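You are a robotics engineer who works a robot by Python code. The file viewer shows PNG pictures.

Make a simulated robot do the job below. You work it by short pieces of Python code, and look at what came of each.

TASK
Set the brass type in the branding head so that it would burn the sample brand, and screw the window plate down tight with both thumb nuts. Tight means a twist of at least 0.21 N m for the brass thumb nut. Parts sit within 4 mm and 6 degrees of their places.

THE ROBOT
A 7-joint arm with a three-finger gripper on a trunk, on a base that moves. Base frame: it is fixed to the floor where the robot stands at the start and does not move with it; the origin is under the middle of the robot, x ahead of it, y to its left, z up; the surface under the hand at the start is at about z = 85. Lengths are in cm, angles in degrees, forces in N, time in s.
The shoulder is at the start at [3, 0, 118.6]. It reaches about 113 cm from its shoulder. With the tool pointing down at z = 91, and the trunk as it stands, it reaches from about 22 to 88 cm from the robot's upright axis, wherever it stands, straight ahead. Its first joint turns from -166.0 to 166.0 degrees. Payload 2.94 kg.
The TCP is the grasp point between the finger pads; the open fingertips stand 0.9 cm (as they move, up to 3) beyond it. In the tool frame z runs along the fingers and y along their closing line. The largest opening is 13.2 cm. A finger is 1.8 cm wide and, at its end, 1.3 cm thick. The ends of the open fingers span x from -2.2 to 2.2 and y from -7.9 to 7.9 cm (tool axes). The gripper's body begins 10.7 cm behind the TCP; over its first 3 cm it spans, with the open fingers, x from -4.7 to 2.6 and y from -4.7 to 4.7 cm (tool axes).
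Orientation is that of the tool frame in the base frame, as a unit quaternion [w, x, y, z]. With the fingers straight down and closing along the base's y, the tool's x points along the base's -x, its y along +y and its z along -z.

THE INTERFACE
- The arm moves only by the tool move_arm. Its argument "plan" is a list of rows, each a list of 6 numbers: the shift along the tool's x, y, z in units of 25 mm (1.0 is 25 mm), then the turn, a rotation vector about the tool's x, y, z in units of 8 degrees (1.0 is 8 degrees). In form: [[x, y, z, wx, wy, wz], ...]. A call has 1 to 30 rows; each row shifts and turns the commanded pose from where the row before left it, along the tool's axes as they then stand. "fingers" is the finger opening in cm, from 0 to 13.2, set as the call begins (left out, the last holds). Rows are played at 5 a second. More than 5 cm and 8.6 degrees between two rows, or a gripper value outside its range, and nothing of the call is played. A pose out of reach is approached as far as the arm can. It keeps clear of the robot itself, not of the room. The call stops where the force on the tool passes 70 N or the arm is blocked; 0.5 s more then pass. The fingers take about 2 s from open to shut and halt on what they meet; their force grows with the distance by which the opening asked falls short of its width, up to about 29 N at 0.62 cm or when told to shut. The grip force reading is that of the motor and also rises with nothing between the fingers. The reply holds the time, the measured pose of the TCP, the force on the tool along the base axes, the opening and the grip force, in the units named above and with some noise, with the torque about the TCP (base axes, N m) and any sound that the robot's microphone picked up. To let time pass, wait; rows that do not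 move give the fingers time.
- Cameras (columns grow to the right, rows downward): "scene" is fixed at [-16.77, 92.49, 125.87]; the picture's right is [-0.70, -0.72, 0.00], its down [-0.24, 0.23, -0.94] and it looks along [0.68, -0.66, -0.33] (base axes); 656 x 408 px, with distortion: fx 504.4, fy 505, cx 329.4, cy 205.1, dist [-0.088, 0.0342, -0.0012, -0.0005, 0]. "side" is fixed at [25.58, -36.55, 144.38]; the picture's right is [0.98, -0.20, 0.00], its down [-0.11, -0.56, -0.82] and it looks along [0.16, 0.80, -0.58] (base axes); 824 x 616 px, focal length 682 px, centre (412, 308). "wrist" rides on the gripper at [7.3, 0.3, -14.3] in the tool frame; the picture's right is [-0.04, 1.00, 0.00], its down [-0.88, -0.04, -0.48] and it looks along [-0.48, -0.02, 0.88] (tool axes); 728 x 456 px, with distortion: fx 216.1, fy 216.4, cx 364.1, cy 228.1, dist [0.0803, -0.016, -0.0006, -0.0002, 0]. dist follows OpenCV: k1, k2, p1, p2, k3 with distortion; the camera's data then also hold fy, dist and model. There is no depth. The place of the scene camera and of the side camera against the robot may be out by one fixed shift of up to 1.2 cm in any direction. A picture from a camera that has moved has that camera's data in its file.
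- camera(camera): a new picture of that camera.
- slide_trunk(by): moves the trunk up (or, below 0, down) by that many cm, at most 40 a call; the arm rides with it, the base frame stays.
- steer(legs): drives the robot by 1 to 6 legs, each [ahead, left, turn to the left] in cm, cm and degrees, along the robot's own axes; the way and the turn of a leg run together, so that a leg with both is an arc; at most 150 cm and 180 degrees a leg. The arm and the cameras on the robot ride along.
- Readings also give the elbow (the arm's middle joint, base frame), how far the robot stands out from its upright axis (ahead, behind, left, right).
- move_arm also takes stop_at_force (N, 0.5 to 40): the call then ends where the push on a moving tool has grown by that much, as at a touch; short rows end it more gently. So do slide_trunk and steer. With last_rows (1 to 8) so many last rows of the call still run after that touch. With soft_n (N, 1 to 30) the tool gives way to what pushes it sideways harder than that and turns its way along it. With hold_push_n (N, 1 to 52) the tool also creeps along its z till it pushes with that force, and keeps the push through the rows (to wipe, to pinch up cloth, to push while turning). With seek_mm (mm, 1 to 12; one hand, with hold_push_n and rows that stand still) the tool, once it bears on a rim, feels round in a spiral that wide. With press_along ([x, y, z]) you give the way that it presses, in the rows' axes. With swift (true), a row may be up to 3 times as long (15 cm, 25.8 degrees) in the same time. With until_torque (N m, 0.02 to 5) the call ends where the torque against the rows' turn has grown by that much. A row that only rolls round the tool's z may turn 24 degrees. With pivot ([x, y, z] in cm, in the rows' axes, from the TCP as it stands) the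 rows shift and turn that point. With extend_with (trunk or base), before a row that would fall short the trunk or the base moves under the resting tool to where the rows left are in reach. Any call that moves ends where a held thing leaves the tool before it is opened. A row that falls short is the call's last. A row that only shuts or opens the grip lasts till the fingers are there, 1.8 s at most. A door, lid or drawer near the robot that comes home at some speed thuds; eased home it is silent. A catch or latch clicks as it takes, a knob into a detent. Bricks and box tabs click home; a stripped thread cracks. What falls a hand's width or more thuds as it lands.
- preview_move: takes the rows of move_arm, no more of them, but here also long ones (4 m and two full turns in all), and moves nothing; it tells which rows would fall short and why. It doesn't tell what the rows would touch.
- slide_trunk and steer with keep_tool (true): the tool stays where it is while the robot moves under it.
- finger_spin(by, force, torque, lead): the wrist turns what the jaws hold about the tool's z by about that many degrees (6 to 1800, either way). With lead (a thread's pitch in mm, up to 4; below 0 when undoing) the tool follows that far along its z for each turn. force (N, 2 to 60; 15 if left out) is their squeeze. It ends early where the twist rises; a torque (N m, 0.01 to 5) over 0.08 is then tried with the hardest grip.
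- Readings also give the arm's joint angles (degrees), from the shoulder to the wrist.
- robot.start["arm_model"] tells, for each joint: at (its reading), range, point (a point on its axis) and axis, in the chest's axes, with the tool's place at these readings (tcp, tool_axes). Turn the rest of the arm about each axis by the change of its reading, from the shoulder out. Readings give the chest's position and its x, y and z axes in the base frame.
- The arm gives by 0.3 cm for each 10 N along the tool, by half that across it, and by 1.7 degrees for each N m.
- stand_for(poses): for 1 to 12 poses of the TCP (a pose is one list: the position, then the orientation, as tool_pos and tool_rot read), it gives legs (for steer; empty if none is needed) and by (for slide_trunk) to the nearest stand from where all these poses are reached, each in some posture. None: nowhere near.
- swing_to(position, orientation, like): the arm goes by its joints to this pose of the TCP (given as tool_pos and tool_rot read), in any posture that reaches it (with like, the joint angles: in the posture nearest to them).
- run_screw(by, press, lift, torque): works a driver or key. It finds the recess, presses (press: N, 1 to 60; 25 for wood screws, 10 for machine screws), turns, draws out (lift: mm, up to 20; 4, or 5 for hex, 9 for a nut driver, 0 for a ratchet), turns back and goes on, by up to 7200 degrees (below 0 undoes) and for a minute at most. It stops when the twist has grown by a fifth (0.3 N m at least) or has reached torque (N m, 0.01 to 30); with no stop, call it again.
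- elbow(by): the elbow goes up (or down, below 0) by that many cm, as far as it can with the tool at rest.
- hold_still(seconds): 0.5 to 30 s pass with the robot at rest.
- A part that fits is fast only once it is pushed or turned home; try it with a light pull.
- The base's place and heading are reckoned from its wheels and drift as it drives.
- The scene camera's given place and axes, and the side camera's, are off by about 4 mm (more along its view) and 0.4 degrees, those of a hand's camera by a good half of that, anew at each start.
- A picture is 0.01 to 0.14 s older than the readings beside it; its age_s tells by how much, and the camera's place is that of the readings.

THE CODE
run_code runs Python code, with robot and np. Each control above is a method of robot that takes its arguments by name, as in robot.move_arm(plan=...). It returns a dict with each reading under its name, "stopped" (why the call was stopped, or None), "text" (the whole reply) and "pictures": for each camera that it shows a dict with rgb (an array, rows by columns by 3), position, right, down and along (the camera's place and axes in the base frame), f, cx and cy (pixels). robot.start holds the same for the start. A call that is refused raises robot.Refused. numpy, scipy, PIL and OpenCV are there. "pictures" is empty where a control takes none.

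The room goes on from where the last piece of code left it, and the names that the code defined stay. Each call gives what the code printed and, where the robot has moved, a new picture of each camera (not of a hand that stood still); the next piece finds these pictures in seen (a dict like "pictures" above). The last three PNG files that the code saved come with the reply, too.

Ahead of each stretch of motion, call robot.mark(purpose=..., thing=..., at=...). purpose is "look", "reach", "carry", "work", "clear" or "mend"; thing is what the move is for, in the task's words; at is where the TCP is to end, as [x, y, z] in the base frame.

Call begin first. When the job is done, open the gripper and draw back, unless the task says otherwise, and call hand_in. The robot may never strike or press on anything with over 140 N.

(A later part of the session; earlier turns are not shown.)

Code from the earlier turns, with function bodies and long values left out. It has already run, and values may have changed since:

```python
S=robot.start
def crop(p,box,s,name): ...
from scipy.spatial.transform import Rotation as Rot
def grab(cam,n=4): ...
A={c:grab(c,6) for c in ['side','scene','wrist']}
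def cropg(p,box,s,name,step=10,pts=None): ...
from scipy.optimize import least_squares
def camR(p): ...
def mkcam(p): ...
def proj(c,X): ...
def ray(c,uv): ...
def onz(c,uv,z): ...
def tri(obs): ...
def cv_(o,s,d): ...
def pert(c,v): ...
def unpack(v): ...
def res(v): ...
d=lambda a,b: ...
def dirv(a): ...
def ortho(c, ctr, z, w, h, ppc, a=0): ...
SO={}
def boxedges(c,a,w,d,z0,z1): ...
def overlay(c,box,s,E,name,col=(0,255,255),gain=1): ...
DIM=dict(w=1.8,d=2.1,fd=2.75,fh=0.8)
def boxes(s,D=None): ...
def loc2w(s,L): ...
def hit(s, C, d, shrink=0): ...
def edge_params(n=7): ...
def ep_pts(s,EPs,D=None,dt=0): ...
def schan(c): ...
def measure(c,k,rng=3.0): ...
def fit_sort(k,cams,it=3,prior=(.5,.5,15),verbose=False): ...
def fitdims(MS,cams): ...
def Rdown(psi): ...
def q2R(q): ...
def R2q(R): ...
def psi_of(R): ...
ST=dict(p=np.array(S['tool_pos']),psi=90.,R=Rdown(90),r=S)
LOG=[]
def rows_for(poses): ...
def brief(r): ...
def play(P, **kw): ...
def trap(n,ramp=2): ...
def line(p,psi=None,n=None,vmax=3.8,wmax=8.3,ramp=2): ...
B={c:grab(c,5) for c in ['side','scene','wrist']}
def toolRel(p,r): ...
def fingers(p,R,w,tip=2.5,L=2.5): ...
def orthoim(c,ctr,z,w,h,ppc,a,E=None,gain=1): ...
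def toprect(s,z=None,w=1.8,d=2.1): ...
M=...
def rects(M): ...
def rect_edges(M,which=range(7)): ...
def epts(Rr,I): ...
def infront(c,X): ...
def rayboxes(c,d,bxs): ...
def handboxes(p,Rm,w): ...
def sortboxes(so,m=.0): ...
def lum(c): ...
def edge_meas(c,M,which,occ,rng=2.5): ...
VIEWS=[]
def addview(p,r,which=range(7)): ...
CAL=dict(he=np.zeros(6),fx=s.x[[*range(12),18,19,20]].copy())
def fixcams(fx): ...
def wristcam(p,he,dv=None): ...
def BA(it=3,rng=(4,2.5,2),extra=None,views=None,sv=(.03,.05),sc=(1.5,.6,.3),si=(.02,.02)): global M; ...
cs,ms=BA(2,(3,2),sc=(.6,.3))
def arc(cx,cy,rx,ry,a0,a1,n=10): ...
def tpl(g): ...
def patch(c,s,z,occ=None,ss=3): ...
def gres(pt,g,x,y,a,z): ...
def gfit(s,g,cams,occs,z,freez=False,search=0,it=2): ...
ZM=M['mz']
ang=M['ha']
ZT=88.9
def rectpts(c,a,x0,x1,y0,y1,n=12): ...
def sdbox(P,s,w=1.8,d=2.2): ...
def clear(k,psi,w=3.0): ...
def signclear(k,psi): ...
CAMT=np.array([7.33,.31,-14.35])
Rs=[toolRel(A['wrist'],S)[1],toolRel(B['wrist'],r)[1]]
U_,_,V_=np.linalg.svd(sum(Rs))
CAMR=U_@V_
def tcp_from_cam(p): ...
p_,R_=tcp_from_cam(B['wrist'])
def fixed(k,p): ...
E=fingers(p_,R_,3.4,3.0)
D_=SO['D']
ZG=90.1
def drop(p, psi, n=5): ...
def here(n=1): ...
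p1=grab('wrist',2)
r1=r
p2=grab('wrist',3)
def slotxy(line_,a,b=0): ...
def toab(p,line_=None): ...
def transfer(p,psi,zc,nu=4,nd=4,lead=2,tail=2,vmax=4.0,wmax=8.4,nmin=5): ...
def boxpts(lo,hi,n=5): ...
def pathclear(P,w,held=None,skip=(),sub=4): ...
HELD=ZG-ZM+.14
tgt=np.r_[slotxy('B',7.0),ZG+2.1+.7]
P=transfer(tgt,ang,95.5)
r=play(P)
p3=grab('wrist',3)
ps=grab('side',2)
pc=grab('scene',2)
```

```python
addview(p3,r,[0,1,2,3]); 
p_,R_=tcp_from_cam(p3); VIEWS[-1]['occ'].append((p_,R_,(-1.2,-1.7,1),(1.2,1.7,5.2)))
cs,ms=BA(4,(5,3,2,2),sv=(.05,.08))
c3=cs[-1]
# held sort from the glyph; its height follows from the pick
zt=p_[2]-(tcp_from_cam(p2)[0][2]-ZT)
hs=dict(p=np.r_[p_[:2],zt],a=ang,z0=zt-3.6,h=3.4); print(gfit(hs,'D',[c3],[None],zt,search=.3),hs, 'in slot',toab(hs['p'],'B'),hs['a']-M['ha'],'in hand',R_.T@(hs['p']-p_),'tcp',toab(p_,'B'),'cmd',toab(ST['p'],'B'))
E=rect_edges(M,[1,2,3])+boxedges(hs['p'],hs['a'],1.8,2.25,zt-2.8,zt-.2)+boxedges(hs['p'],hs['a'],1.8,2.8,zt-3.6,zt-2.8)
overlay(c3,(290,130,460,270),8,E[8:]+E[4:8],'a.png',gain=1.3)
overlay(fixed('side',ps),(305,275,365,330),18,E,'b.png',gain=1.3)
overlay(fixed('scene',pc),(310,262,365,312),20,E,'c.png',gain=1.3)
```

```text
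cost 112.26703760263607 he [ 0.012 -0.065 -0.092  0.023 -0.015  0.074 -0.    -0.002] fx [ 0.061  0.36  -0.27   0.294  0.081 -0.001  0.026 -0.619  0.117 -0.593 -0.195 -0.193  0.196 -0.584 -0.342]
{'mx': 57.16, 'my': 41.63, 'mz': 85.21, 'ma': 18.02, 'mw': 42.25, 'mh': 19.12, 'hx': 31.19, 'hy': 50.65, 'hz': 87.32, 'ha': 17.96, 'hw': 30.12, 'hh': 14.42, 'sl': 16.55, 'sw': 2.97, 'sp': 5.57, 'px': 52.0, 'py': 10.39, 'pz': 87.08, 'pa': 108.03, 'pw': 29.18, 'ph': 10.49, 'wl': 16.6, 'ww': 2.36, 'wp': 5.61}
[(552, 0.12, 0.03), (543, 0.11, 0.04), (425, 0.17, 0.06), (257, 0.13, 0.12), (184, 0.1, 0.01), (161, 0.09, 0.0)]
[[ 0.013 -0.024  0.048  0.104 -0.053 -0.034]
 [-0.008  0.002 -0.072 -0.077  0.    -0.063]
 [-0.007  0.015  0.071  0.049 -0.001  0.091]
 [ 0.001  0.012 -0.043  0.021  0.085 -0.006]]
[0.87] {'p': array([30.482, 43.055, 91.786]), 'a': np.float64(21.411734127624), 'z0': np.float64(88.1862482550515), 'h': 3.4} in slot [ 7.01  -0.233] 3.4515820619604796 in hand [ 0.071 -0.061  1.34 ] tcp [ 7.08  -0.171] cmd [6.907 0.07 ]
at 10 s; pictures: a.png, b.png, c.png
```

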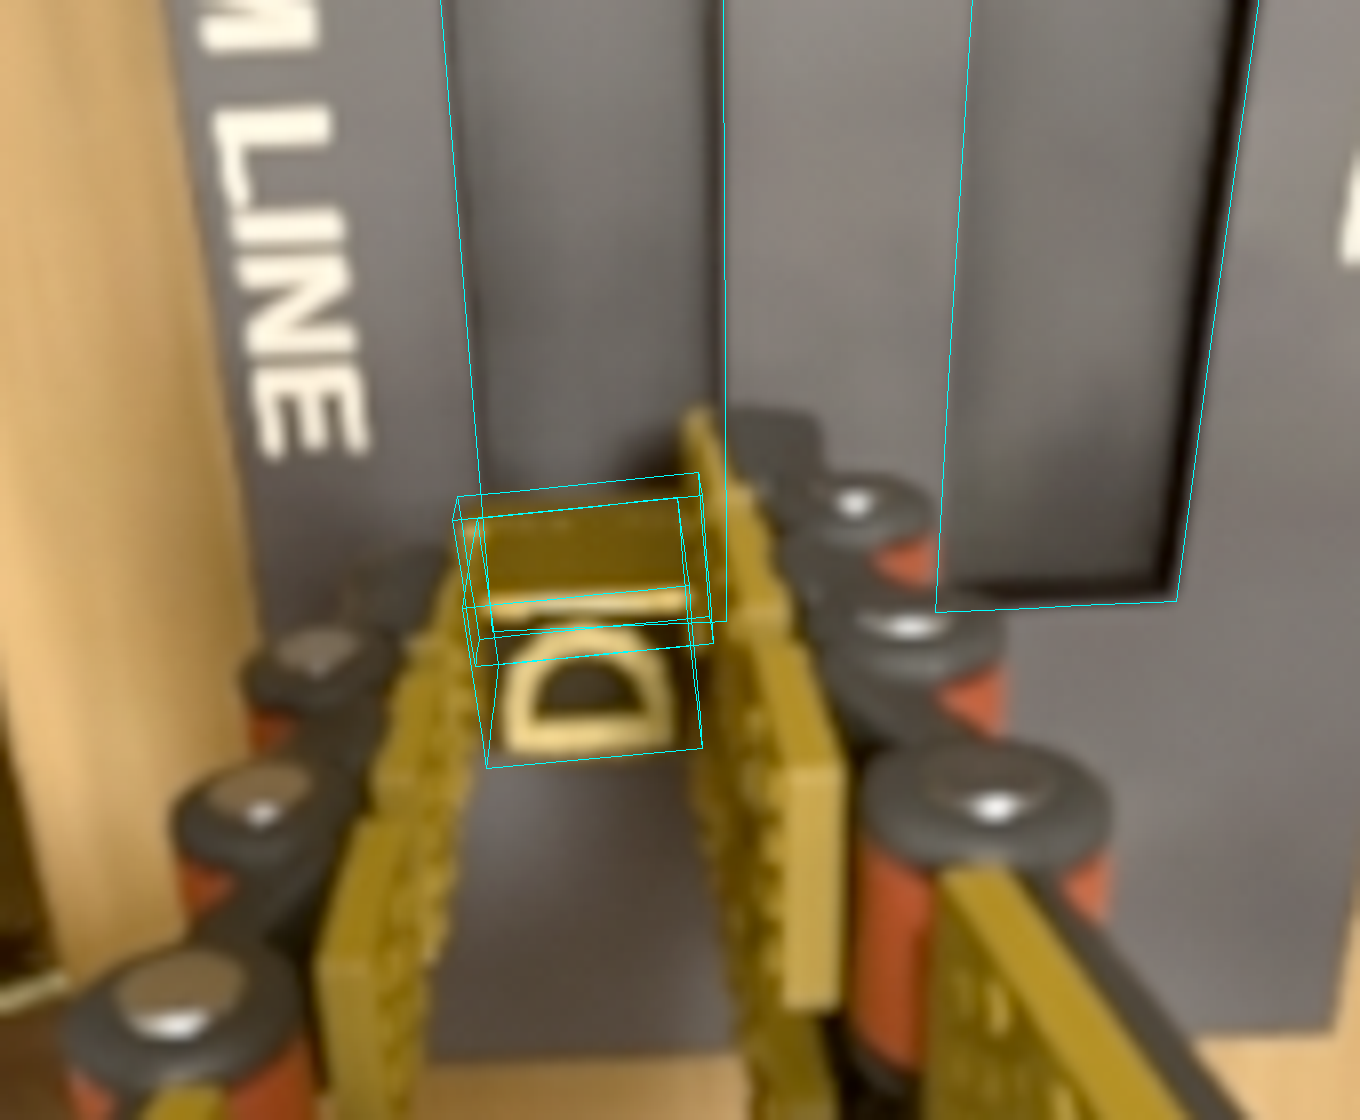

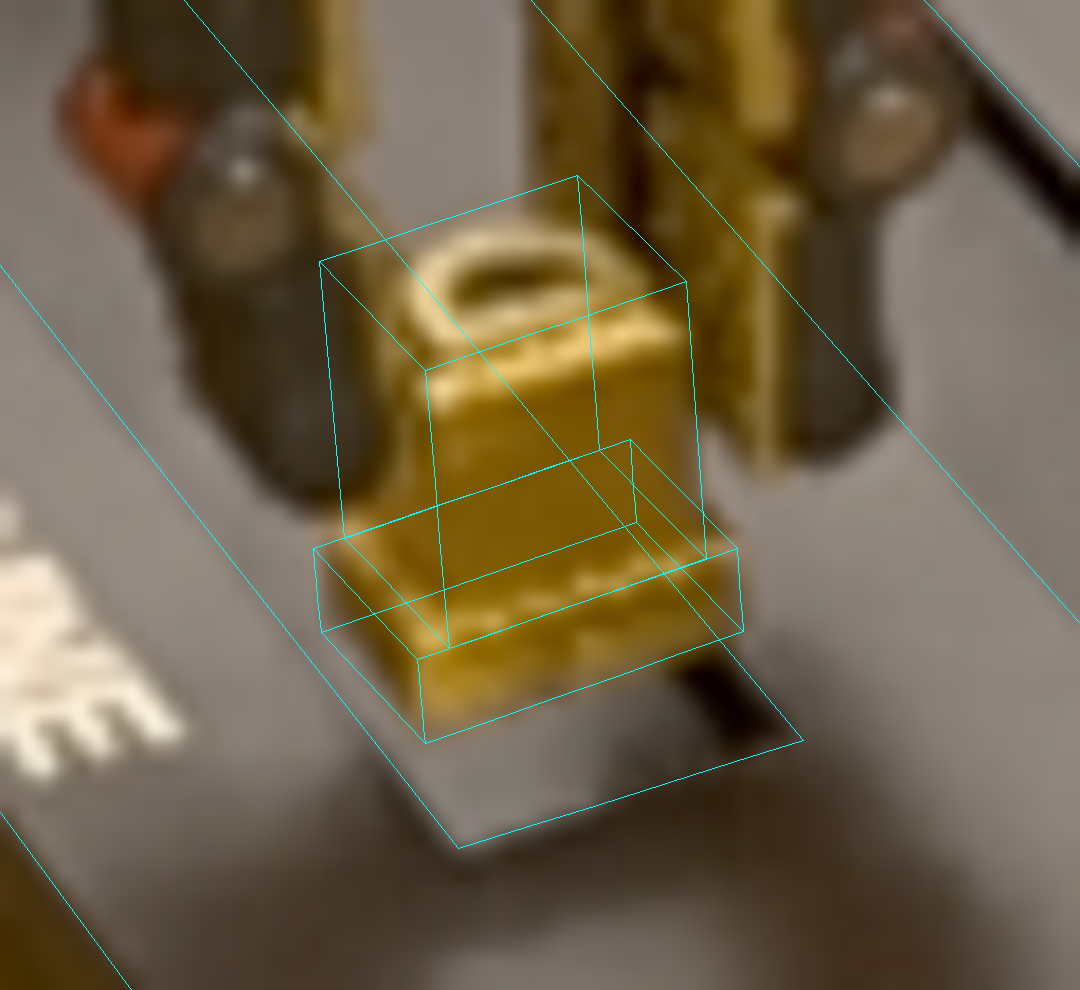

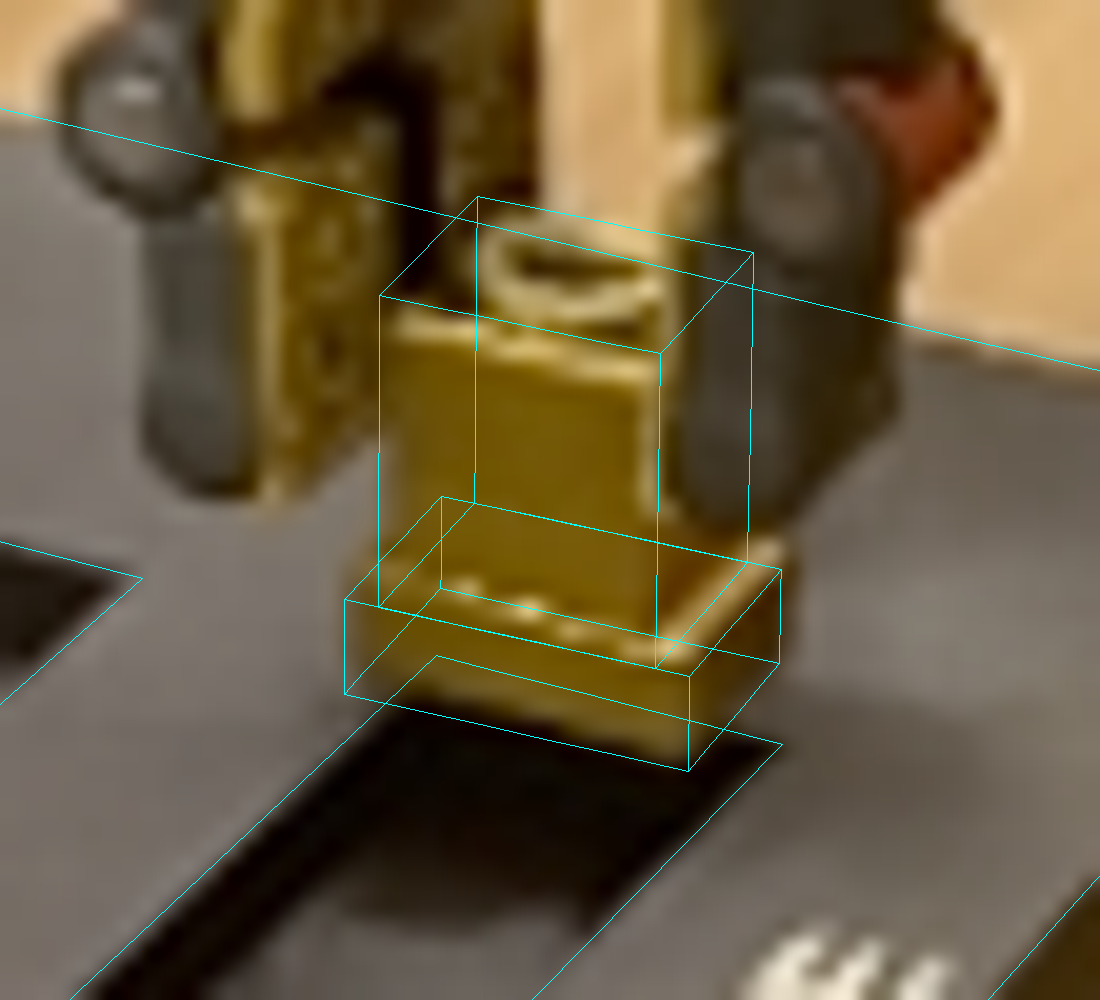

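```python
def mv(da=0,db=0,dz=0): return ST['p']+da*dirv(ang-90)+db*dirv(ang)+[0,0,dz]
def pathabs(L):
    # list of cumulative (da,db,dz)
    return np.array([np.r_[mv(*q),ST['psi']] for q in L])
ang=M['ha']
P=pathabs([(.05,.23,-.25),(.08,.23,-.6),(.08,.23,-.95),(.08,.23,-1.3),(.1,.23,-1.6),(.1,.23,-1.8),(.1,.23,-2.0),(.1,.23,-2.2)])
r=play(P,stop_at_force=3)
p4=grab('wrist',3); q4=tcp_from_cam(p4)[0]; print(q4,toab(q4,'B'),q4-p_)
cropg(p4,(290,130,460,270),7,'a.png')
ps=grab('side',2); cropg(ps,(300,270,370,335),15,'b.png')
pc=grab('scene',2); cropg(pc,(305,262,370,318),16,'c.png')
```

```text
t 12.8 pos [30.84 43.27 91.25] err [-0.147  0.049  0.55 ] rot err [-0.042 -0.253 -0.003] F [-0.8, 0.0, -0.7] T [-0.04, 0.05, -0.01] w 2.22 11.9 J7 129.5 stop stopped in row 8: the force on the tool changed by as much as was asked; the commanded pose now lies on the row's line, as far along as the tool got
time_s: 12.8
tool_pos: [30.84, 43.27, 91.25]
tool_rot: [0.002, 0.588, 0.809, 0.001]
contact_force: [-0.8, 0.0, -0.7]
ft_torque: [-0.04, 0.05, -0.01]
gripper_width: 2.22
gripper_force: 11.9
joint angles: [-57.3, 18.5, 28.8, 102.3, -0.3, 30.1, 129.5]
elbow: [17.1, 22.38, 151.98]
joints allow a turn about the tool's z of: [40.0, -300.0]
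trunk travel left (down, up): [-25.0, 29.0]
robot x, y, heading: [0.19, -0.38, -0.1]
stands out: [37.1, 27.0, 52.7, 27.0]
chest position: [0.34, 0.47, 118.45]
chest axes: [[1.0, 0.0, -0.0027], [0.0, 1.0, -0.0043], [0.0027, 0.0043, 1.0]]
stopped in row 8: the force on the tool changed by as much as was asked; the commanded pose now lies on the row's line, as far along as the tool got
[30.901 43.146 91.277] [7.052 0.194] [ 0.339  0.139 -1.85 ]
at 13 s; pictures: scene, wrist, side, a.png, b.png, c.png
```

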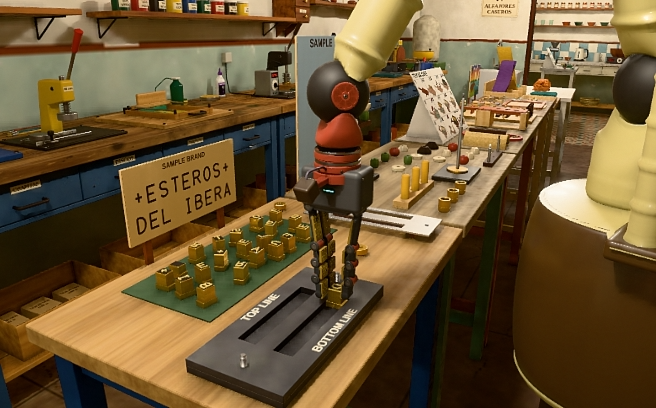

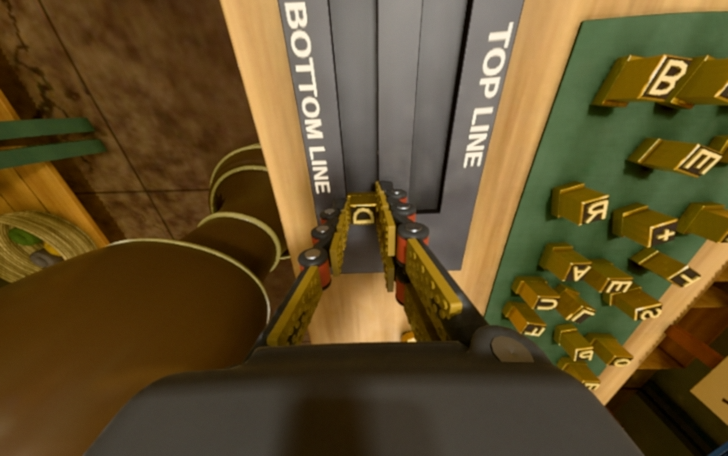

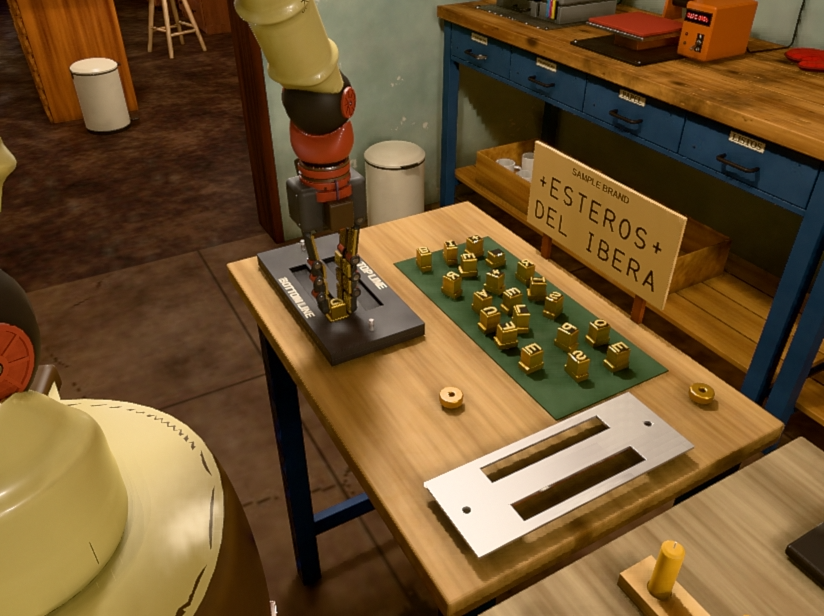

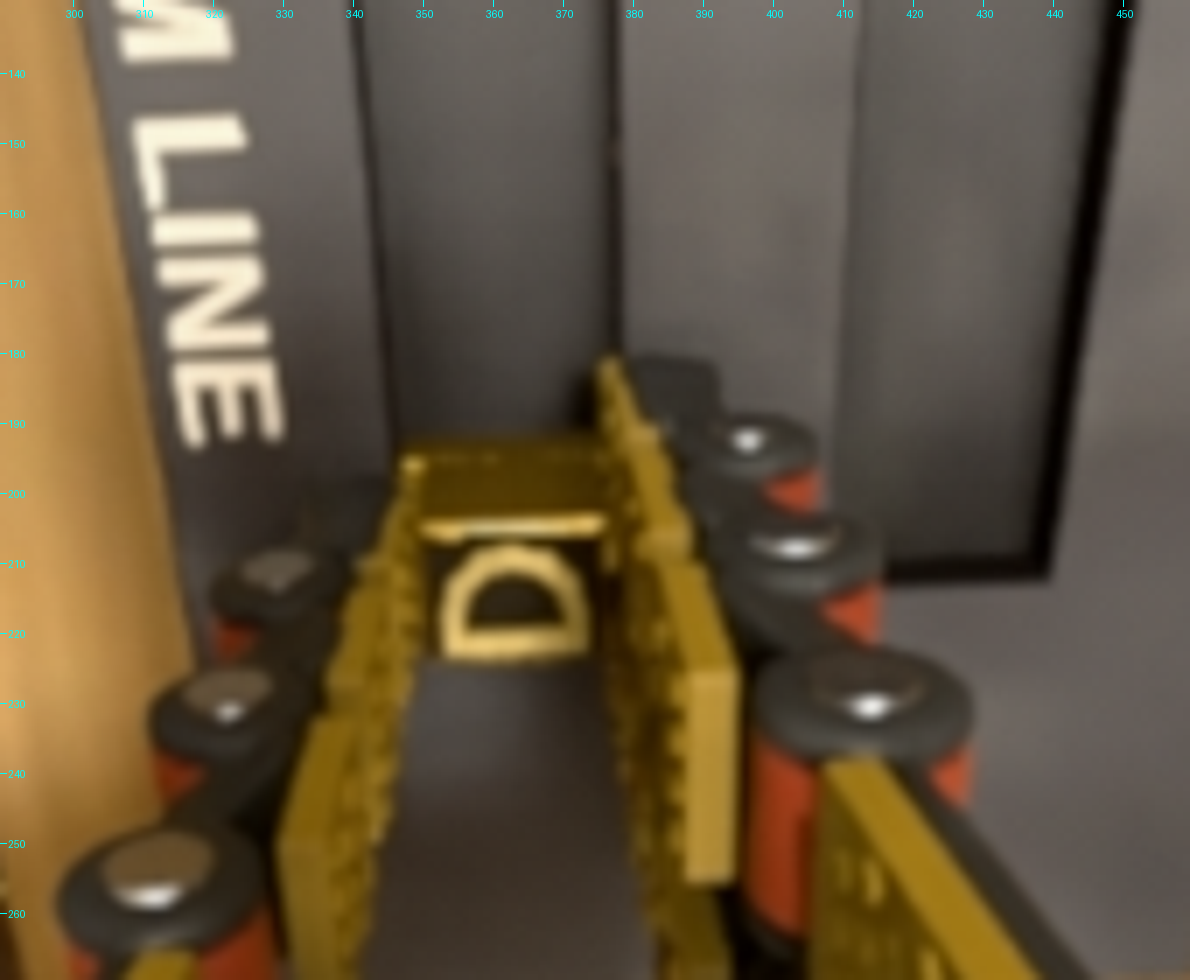

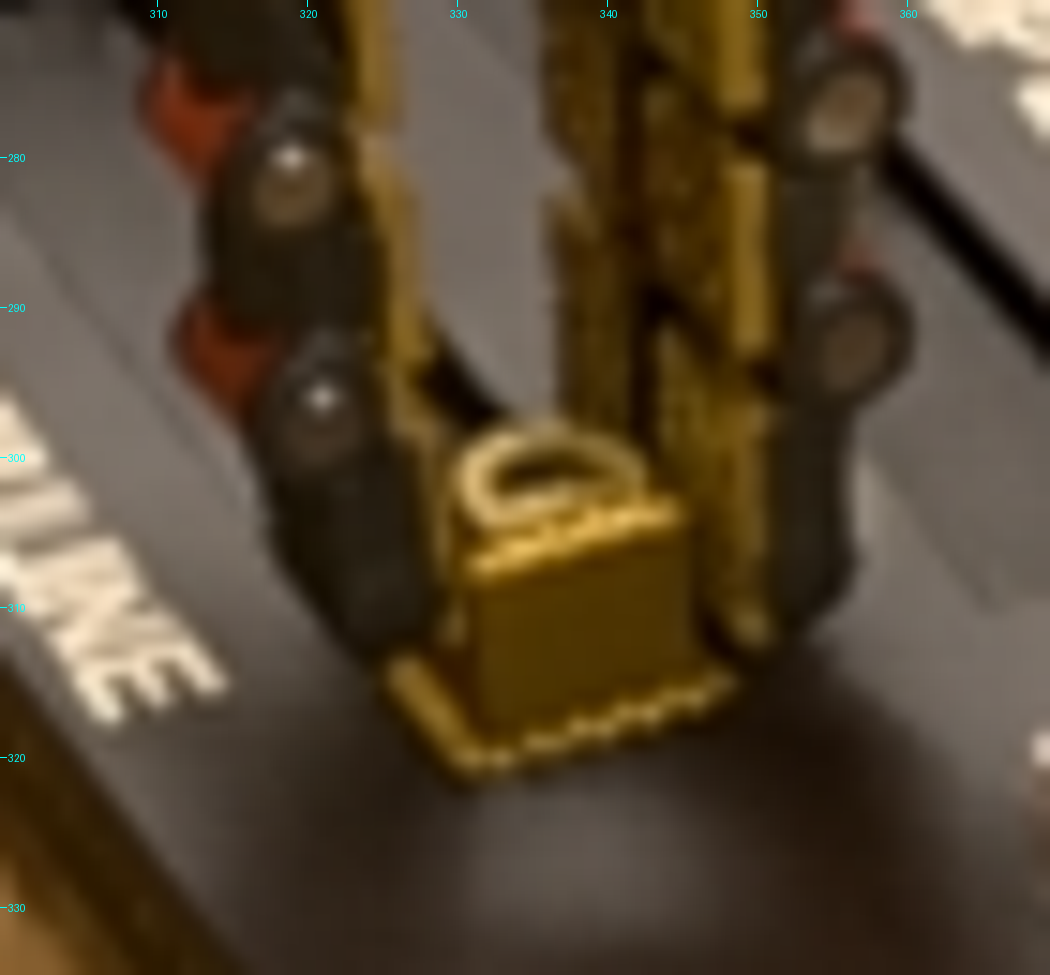

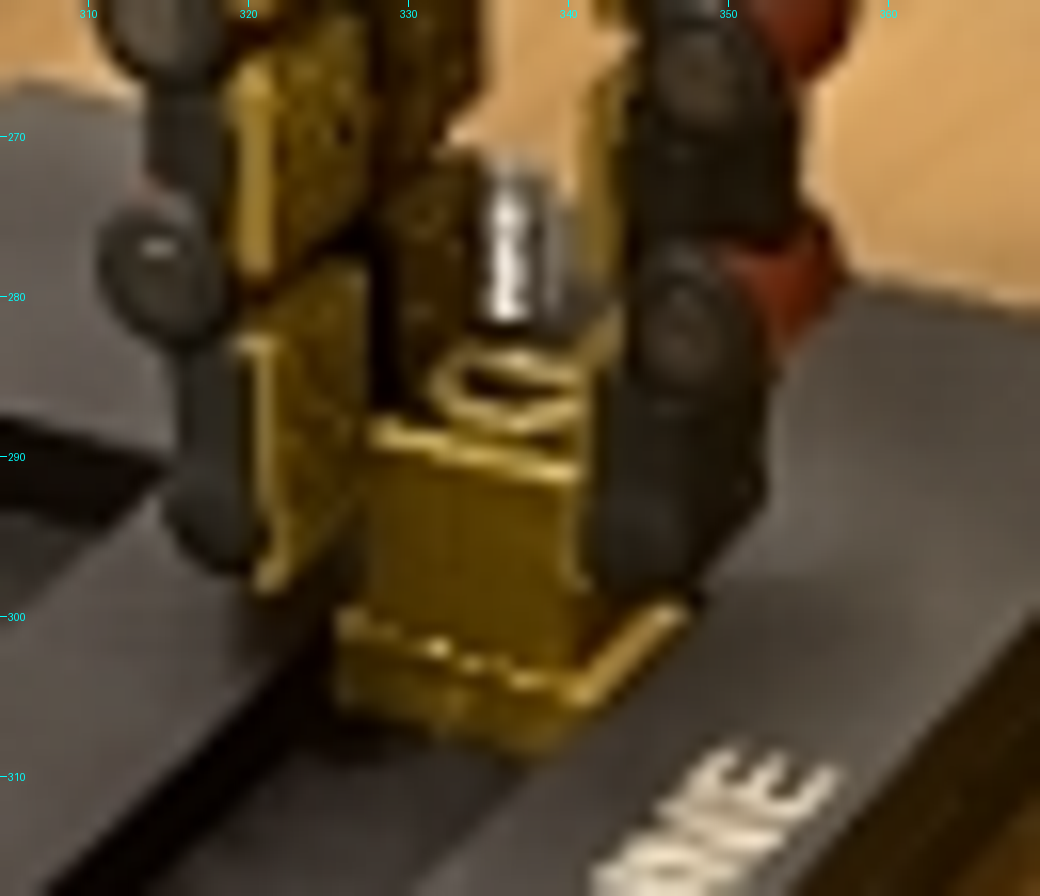

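```python
ST.update(p=np.r_[P[-1,:2],91.15],R=Rdown(P[-1,3]),psi=P[-1,3])
def localize(p,r,held=False,which=(0,1,2,3),sv=(.1,.1),verbose=True):
    c0=mkcam(p); lum(c0); p_,R_=tcp_from_cam(p)
    occ=handboxes(p_,R_,r['gripper_width'])+sortboxes({k:v for k,v in SO.items() if not v.get('held')},.2)
    if held: occ.append((p_,R_,(-1.2,-1.7,1),(1.2,1.7,5.2)))
    dv=np.zeros(6); Rr=rects(M)
    for rng,k in((4,1.),(2,.4),(2,.3)):
        m=edge_meas(wristcam(c0,CAL['he'],dv),M,which,occ,rng)
        def f(x):
            e=((proj(wristcam(c0,CAL['he'],x),epts(Rr,m[:,:3]))-m[:,3:5])*m[:,5:7]).sum(1)/k
            return np.r_[np.sign(e)*np.sqrt(np.log1p(e*e))*.4*k/.25,x/([sv[0]]*3+[sv[1]]*3)]
        dv=least_squares(f,dv).x
    c=wristcam(c0,CAL['he'],dv); Q=Rot.from_rotvec(np.radians(dv[3:])).as_matrix(); Rt=Q@R_; pt=c0['C']+dv[:3]+Q@(p_-c0['C'])
    if verbose: print('loc n',len(m),'dv',dv,'tcp',pt,'-cam',pt-p_,'-read',pt-r['tool_pos'],'-cmd',pt-ST['p'])
    return c,pt,Rt,occ
ZT=M['mz']+3.58; ZM=M['mz']
c,pt,Rt,_=localize(p3,LOG[-2][2],True); print(toab(pt,'B'))
c,pt,Rt,_=localize(p4,r,True); print(toab(pt,'B'),toab(ST['p'],'B'))
hs=dict(p=np.r_[pt[:2],ZT+1.04],a=ang,z0=ZM+1.04,h=3.3); print(gfit(hs,'D',[c],[None],ZT+1.04,search=.3),toab(hs['p'],'B'),Rt.T@(hs['p']-pt))
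E=rect_edges(M,[2,3])+boxedges(hs['p'],ang,1.8,2.2,ZM+2.04,ZM+4.35)+boxedges(hs['p'],ang,1.8,2.8,ZM+1.04,ZM+2.04)
overlay(c,(320,160,410,240),14,E,'a.png',gain=1.3)
overlay(fixed('side',ps),(310,285,360,330),20,E,'b.png',gain=1.3)
overlay(fixed('scene',pc),(315,275,360,315),22,E,'c.png',gain=1.3)
```

```text
loc n 179 dv [-0.037  0.139 -0.038  0.043  0.101  0.022] tcp [30.502 43.158 93.08 ] -cam [-0.06   0.15  -0.047] -read [-0.078  0.028 -0.   ] -cmd [-0.485 -0.064  1.93 ]
[ 6.918 -0.182]
loc n 165 dv [-0.104  0.067 -0.083 -0.011  0.142  0.041] tcp [30.766 43.212 91.191] -cam [-0.135  0.065 -0.086] -read [-0.074 -0.058 -0.059] -cmd [-0.221 -0.01   0.041]
[6.948 0.086] [7.007 0.3  ]
[0.87] [6.933 0.037] [ 0.014 -0.045  1.362]
at 13 s; pictures: a.png, b.png, c.png
```

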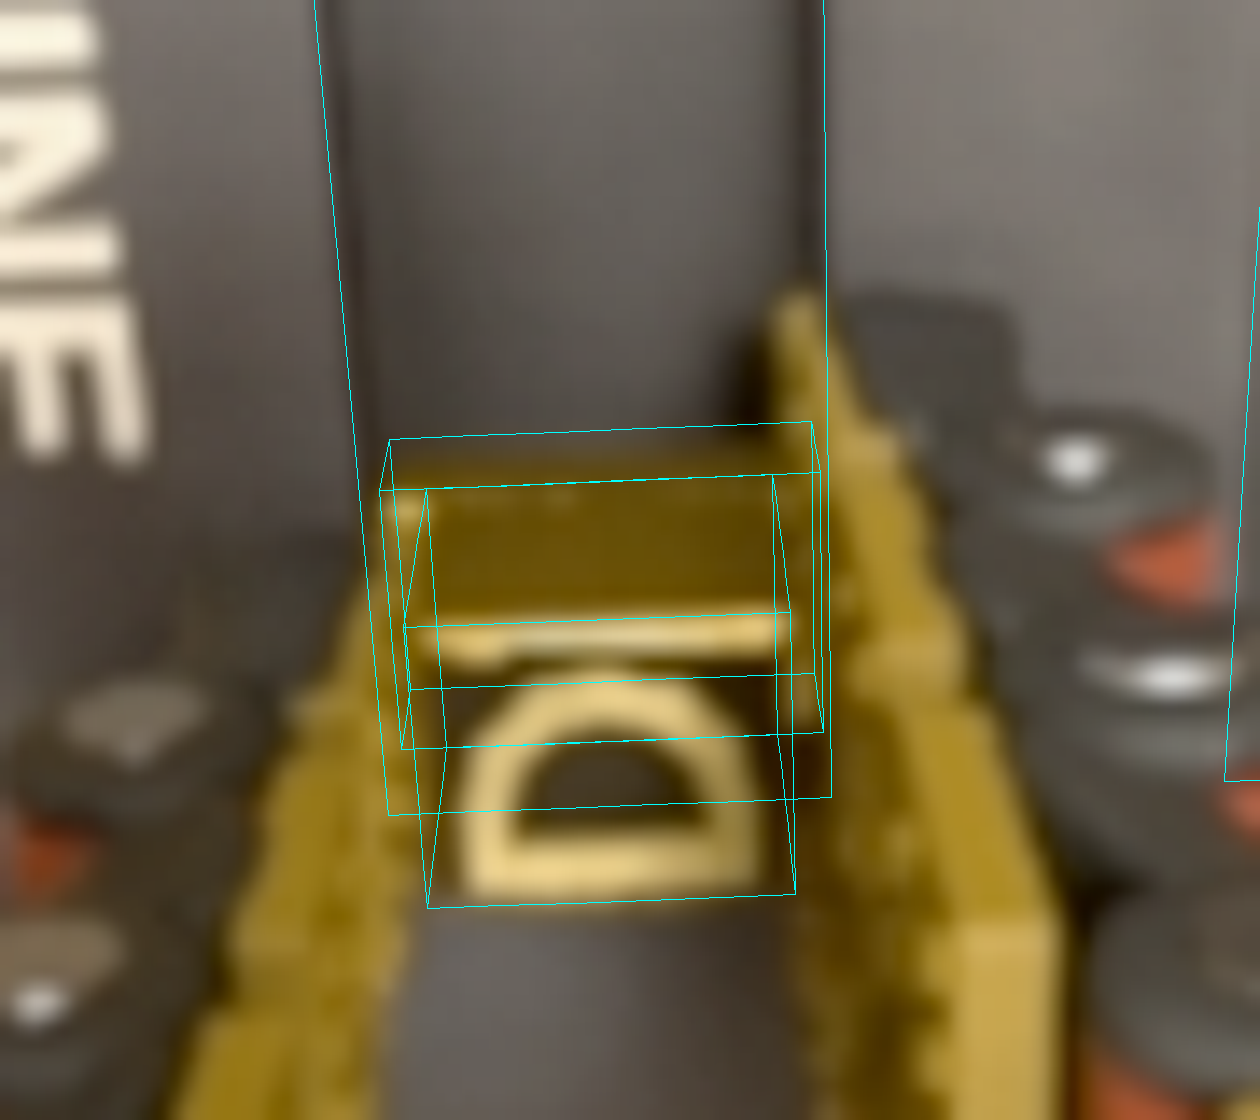

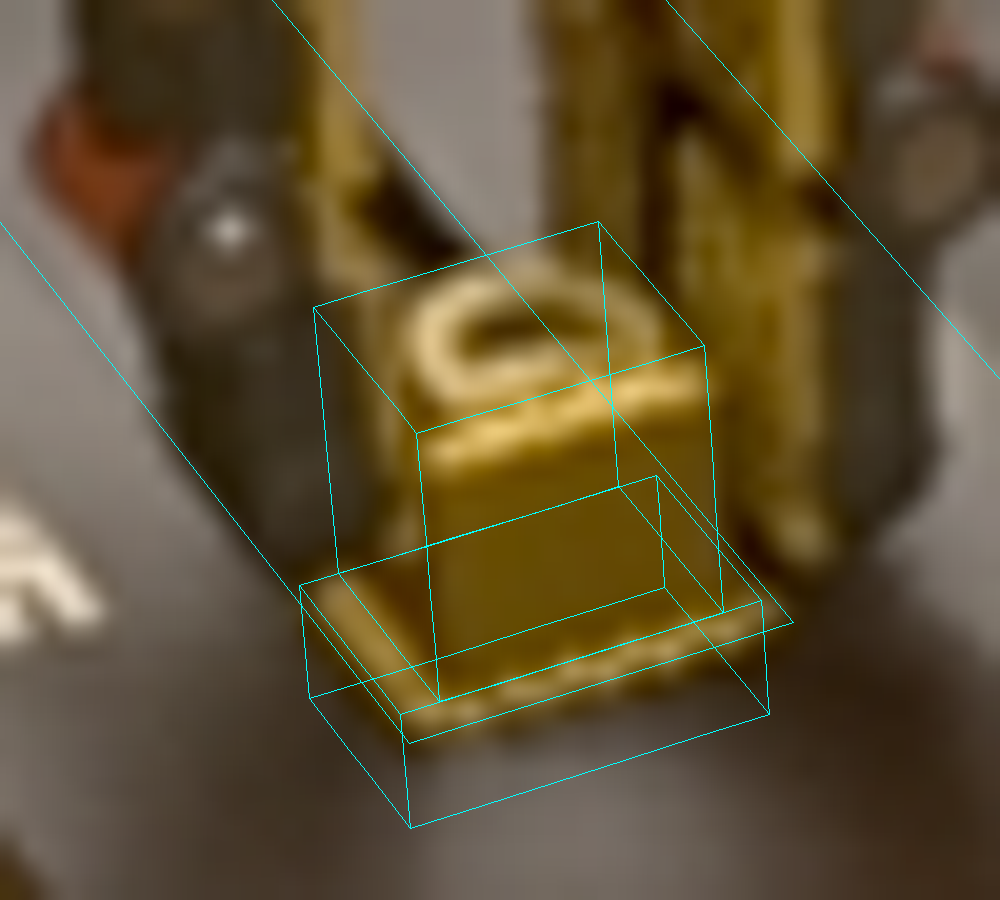

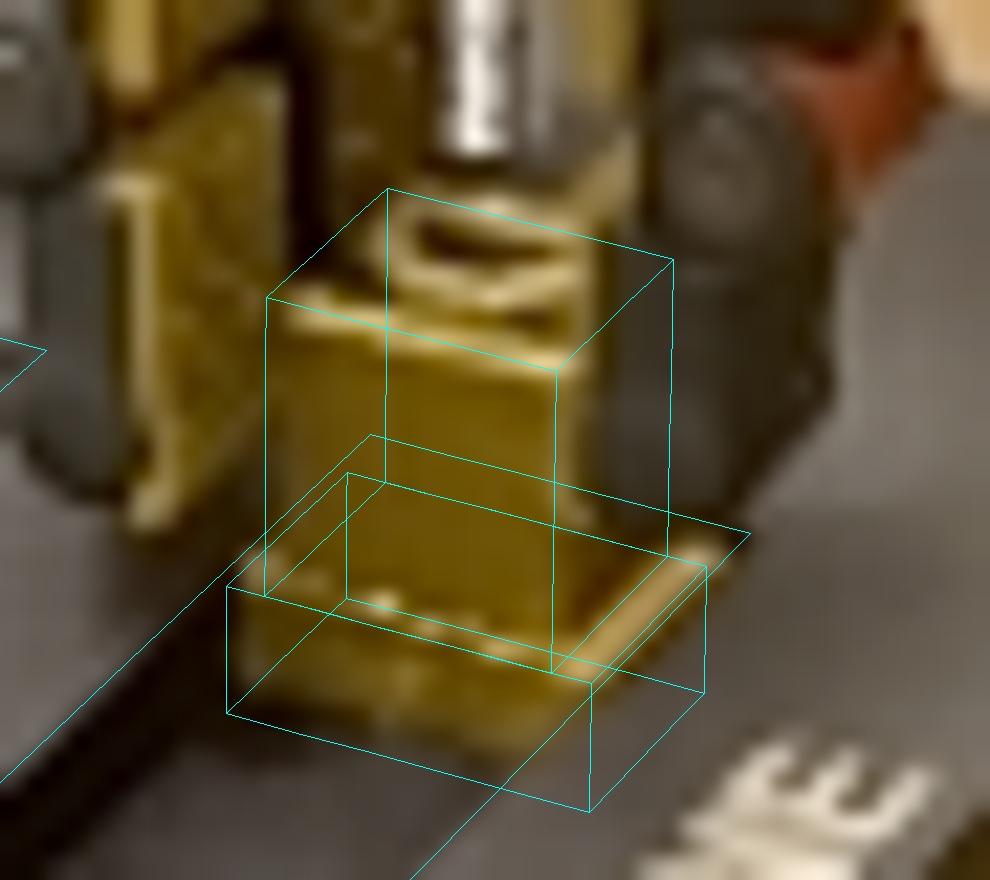

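```python
def play(P,**kw):
    P=np.array(P,float); poses=[(q[:3],Rdown(q[3])) for q in P]; a0=np.r_[ST['p'],ST['psi']]
    r=robot.move_arm(plan=rows_for(poses),**kw); end=P[-1]
    if r['stopped']:
        import re
        m=re.search(r'row (\d+)',r['stopped']); i=int(m.group(1))-1 if m else len(P)-1
        a=P[i-1] if i>0 else a0; dd=P[i]-a; t=((np.array(r['tool_pos'])-a[:3])@dd[:3])/max(dd[:3]@dd[:3],1e-9); end=a+np.clip(t,-3,1)*dd; print('t on row',round(t,2))
    ST.update(p=end[:3].copy(),psi=end[3],R=Rdown(end[3]),r=r)
    brief(r); LOG.append((P,kw,r))
    return r
P=pathabs([(.08*i,0,.06) for i in range(1,9)])
r=play(P,stop_at_force=2)
p5=grab('wrist',3); c,pt,Rt,_=localize(p5,r,True); print(toab(pt,'B'),toab(ST['p'],'B'),toab(r['tool_pos'],'B'),toab(tcp_from_cam(p5)[0],'B'))
hs=dict(p=np.r_[pt[:2],ZT+1.04],a=ang,z0=ZM+1.04,h=3.3); print(gfit(hs,'D',[c],[None],ZT+1.04,search=.3),toab(hs['p'],'B'),Rt.T@(hs['p']-pt))
ps=grab('side',2);pc=grab('scene',2)
E=rect_edges(M,[2,3])+boxedges(hs['p'],ang,1.8,2.2,ZM+2.04,ZM+4.35)+boxedges(hs['p'],ang,1.8,2.8,ZM+1.04,ZM+2.04)
overlay(c,(320,160,460,270),9,E+rect_edges(M,[1])[1:2],'a.png',gain=1.3)
overlay(fixed('side',ps),(310,285,360,330),20,E,'b.png',gain=1.3)
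overlay(fixed('scene',pc),(315,275,360,315),22,E,'c.png',gain=1.3)
```

```text
t on row -2.62
t 14.4 pos [30.89 42.99 91.23] err [-0.156 -0.051  0.02 ] rot err [ 0.025 -0.16  -0.003] F [0.3, 0.6, 0.1] T [0.0, 0.05, -0.01] w 2.22 10.9 J7 129.3 stop stopped in row 6: the force on the tool changed by as much as was asked; the commanded pose now lies on the row's line, as far along as the tool got
loc n 161 dv [ 0.006  0.124 -0.014  0.032  0.117  0.012] tcp [30.848 42.96  91.181] -cam [-0.022  0.132 -0.022] -read [-0.042 -0.03  -0.049] -cmd [-0.198 -0.08  -0.029]
[7.213 0.087] [7.197 0.3  ] [7.197 0.136] [7.346 0.067]
[0.88] [7.194 0.041] [ 0.016 -0.043  1.352]
at 14 s; pictures: scene, wrist, side, a.png, b.png, c.png
```

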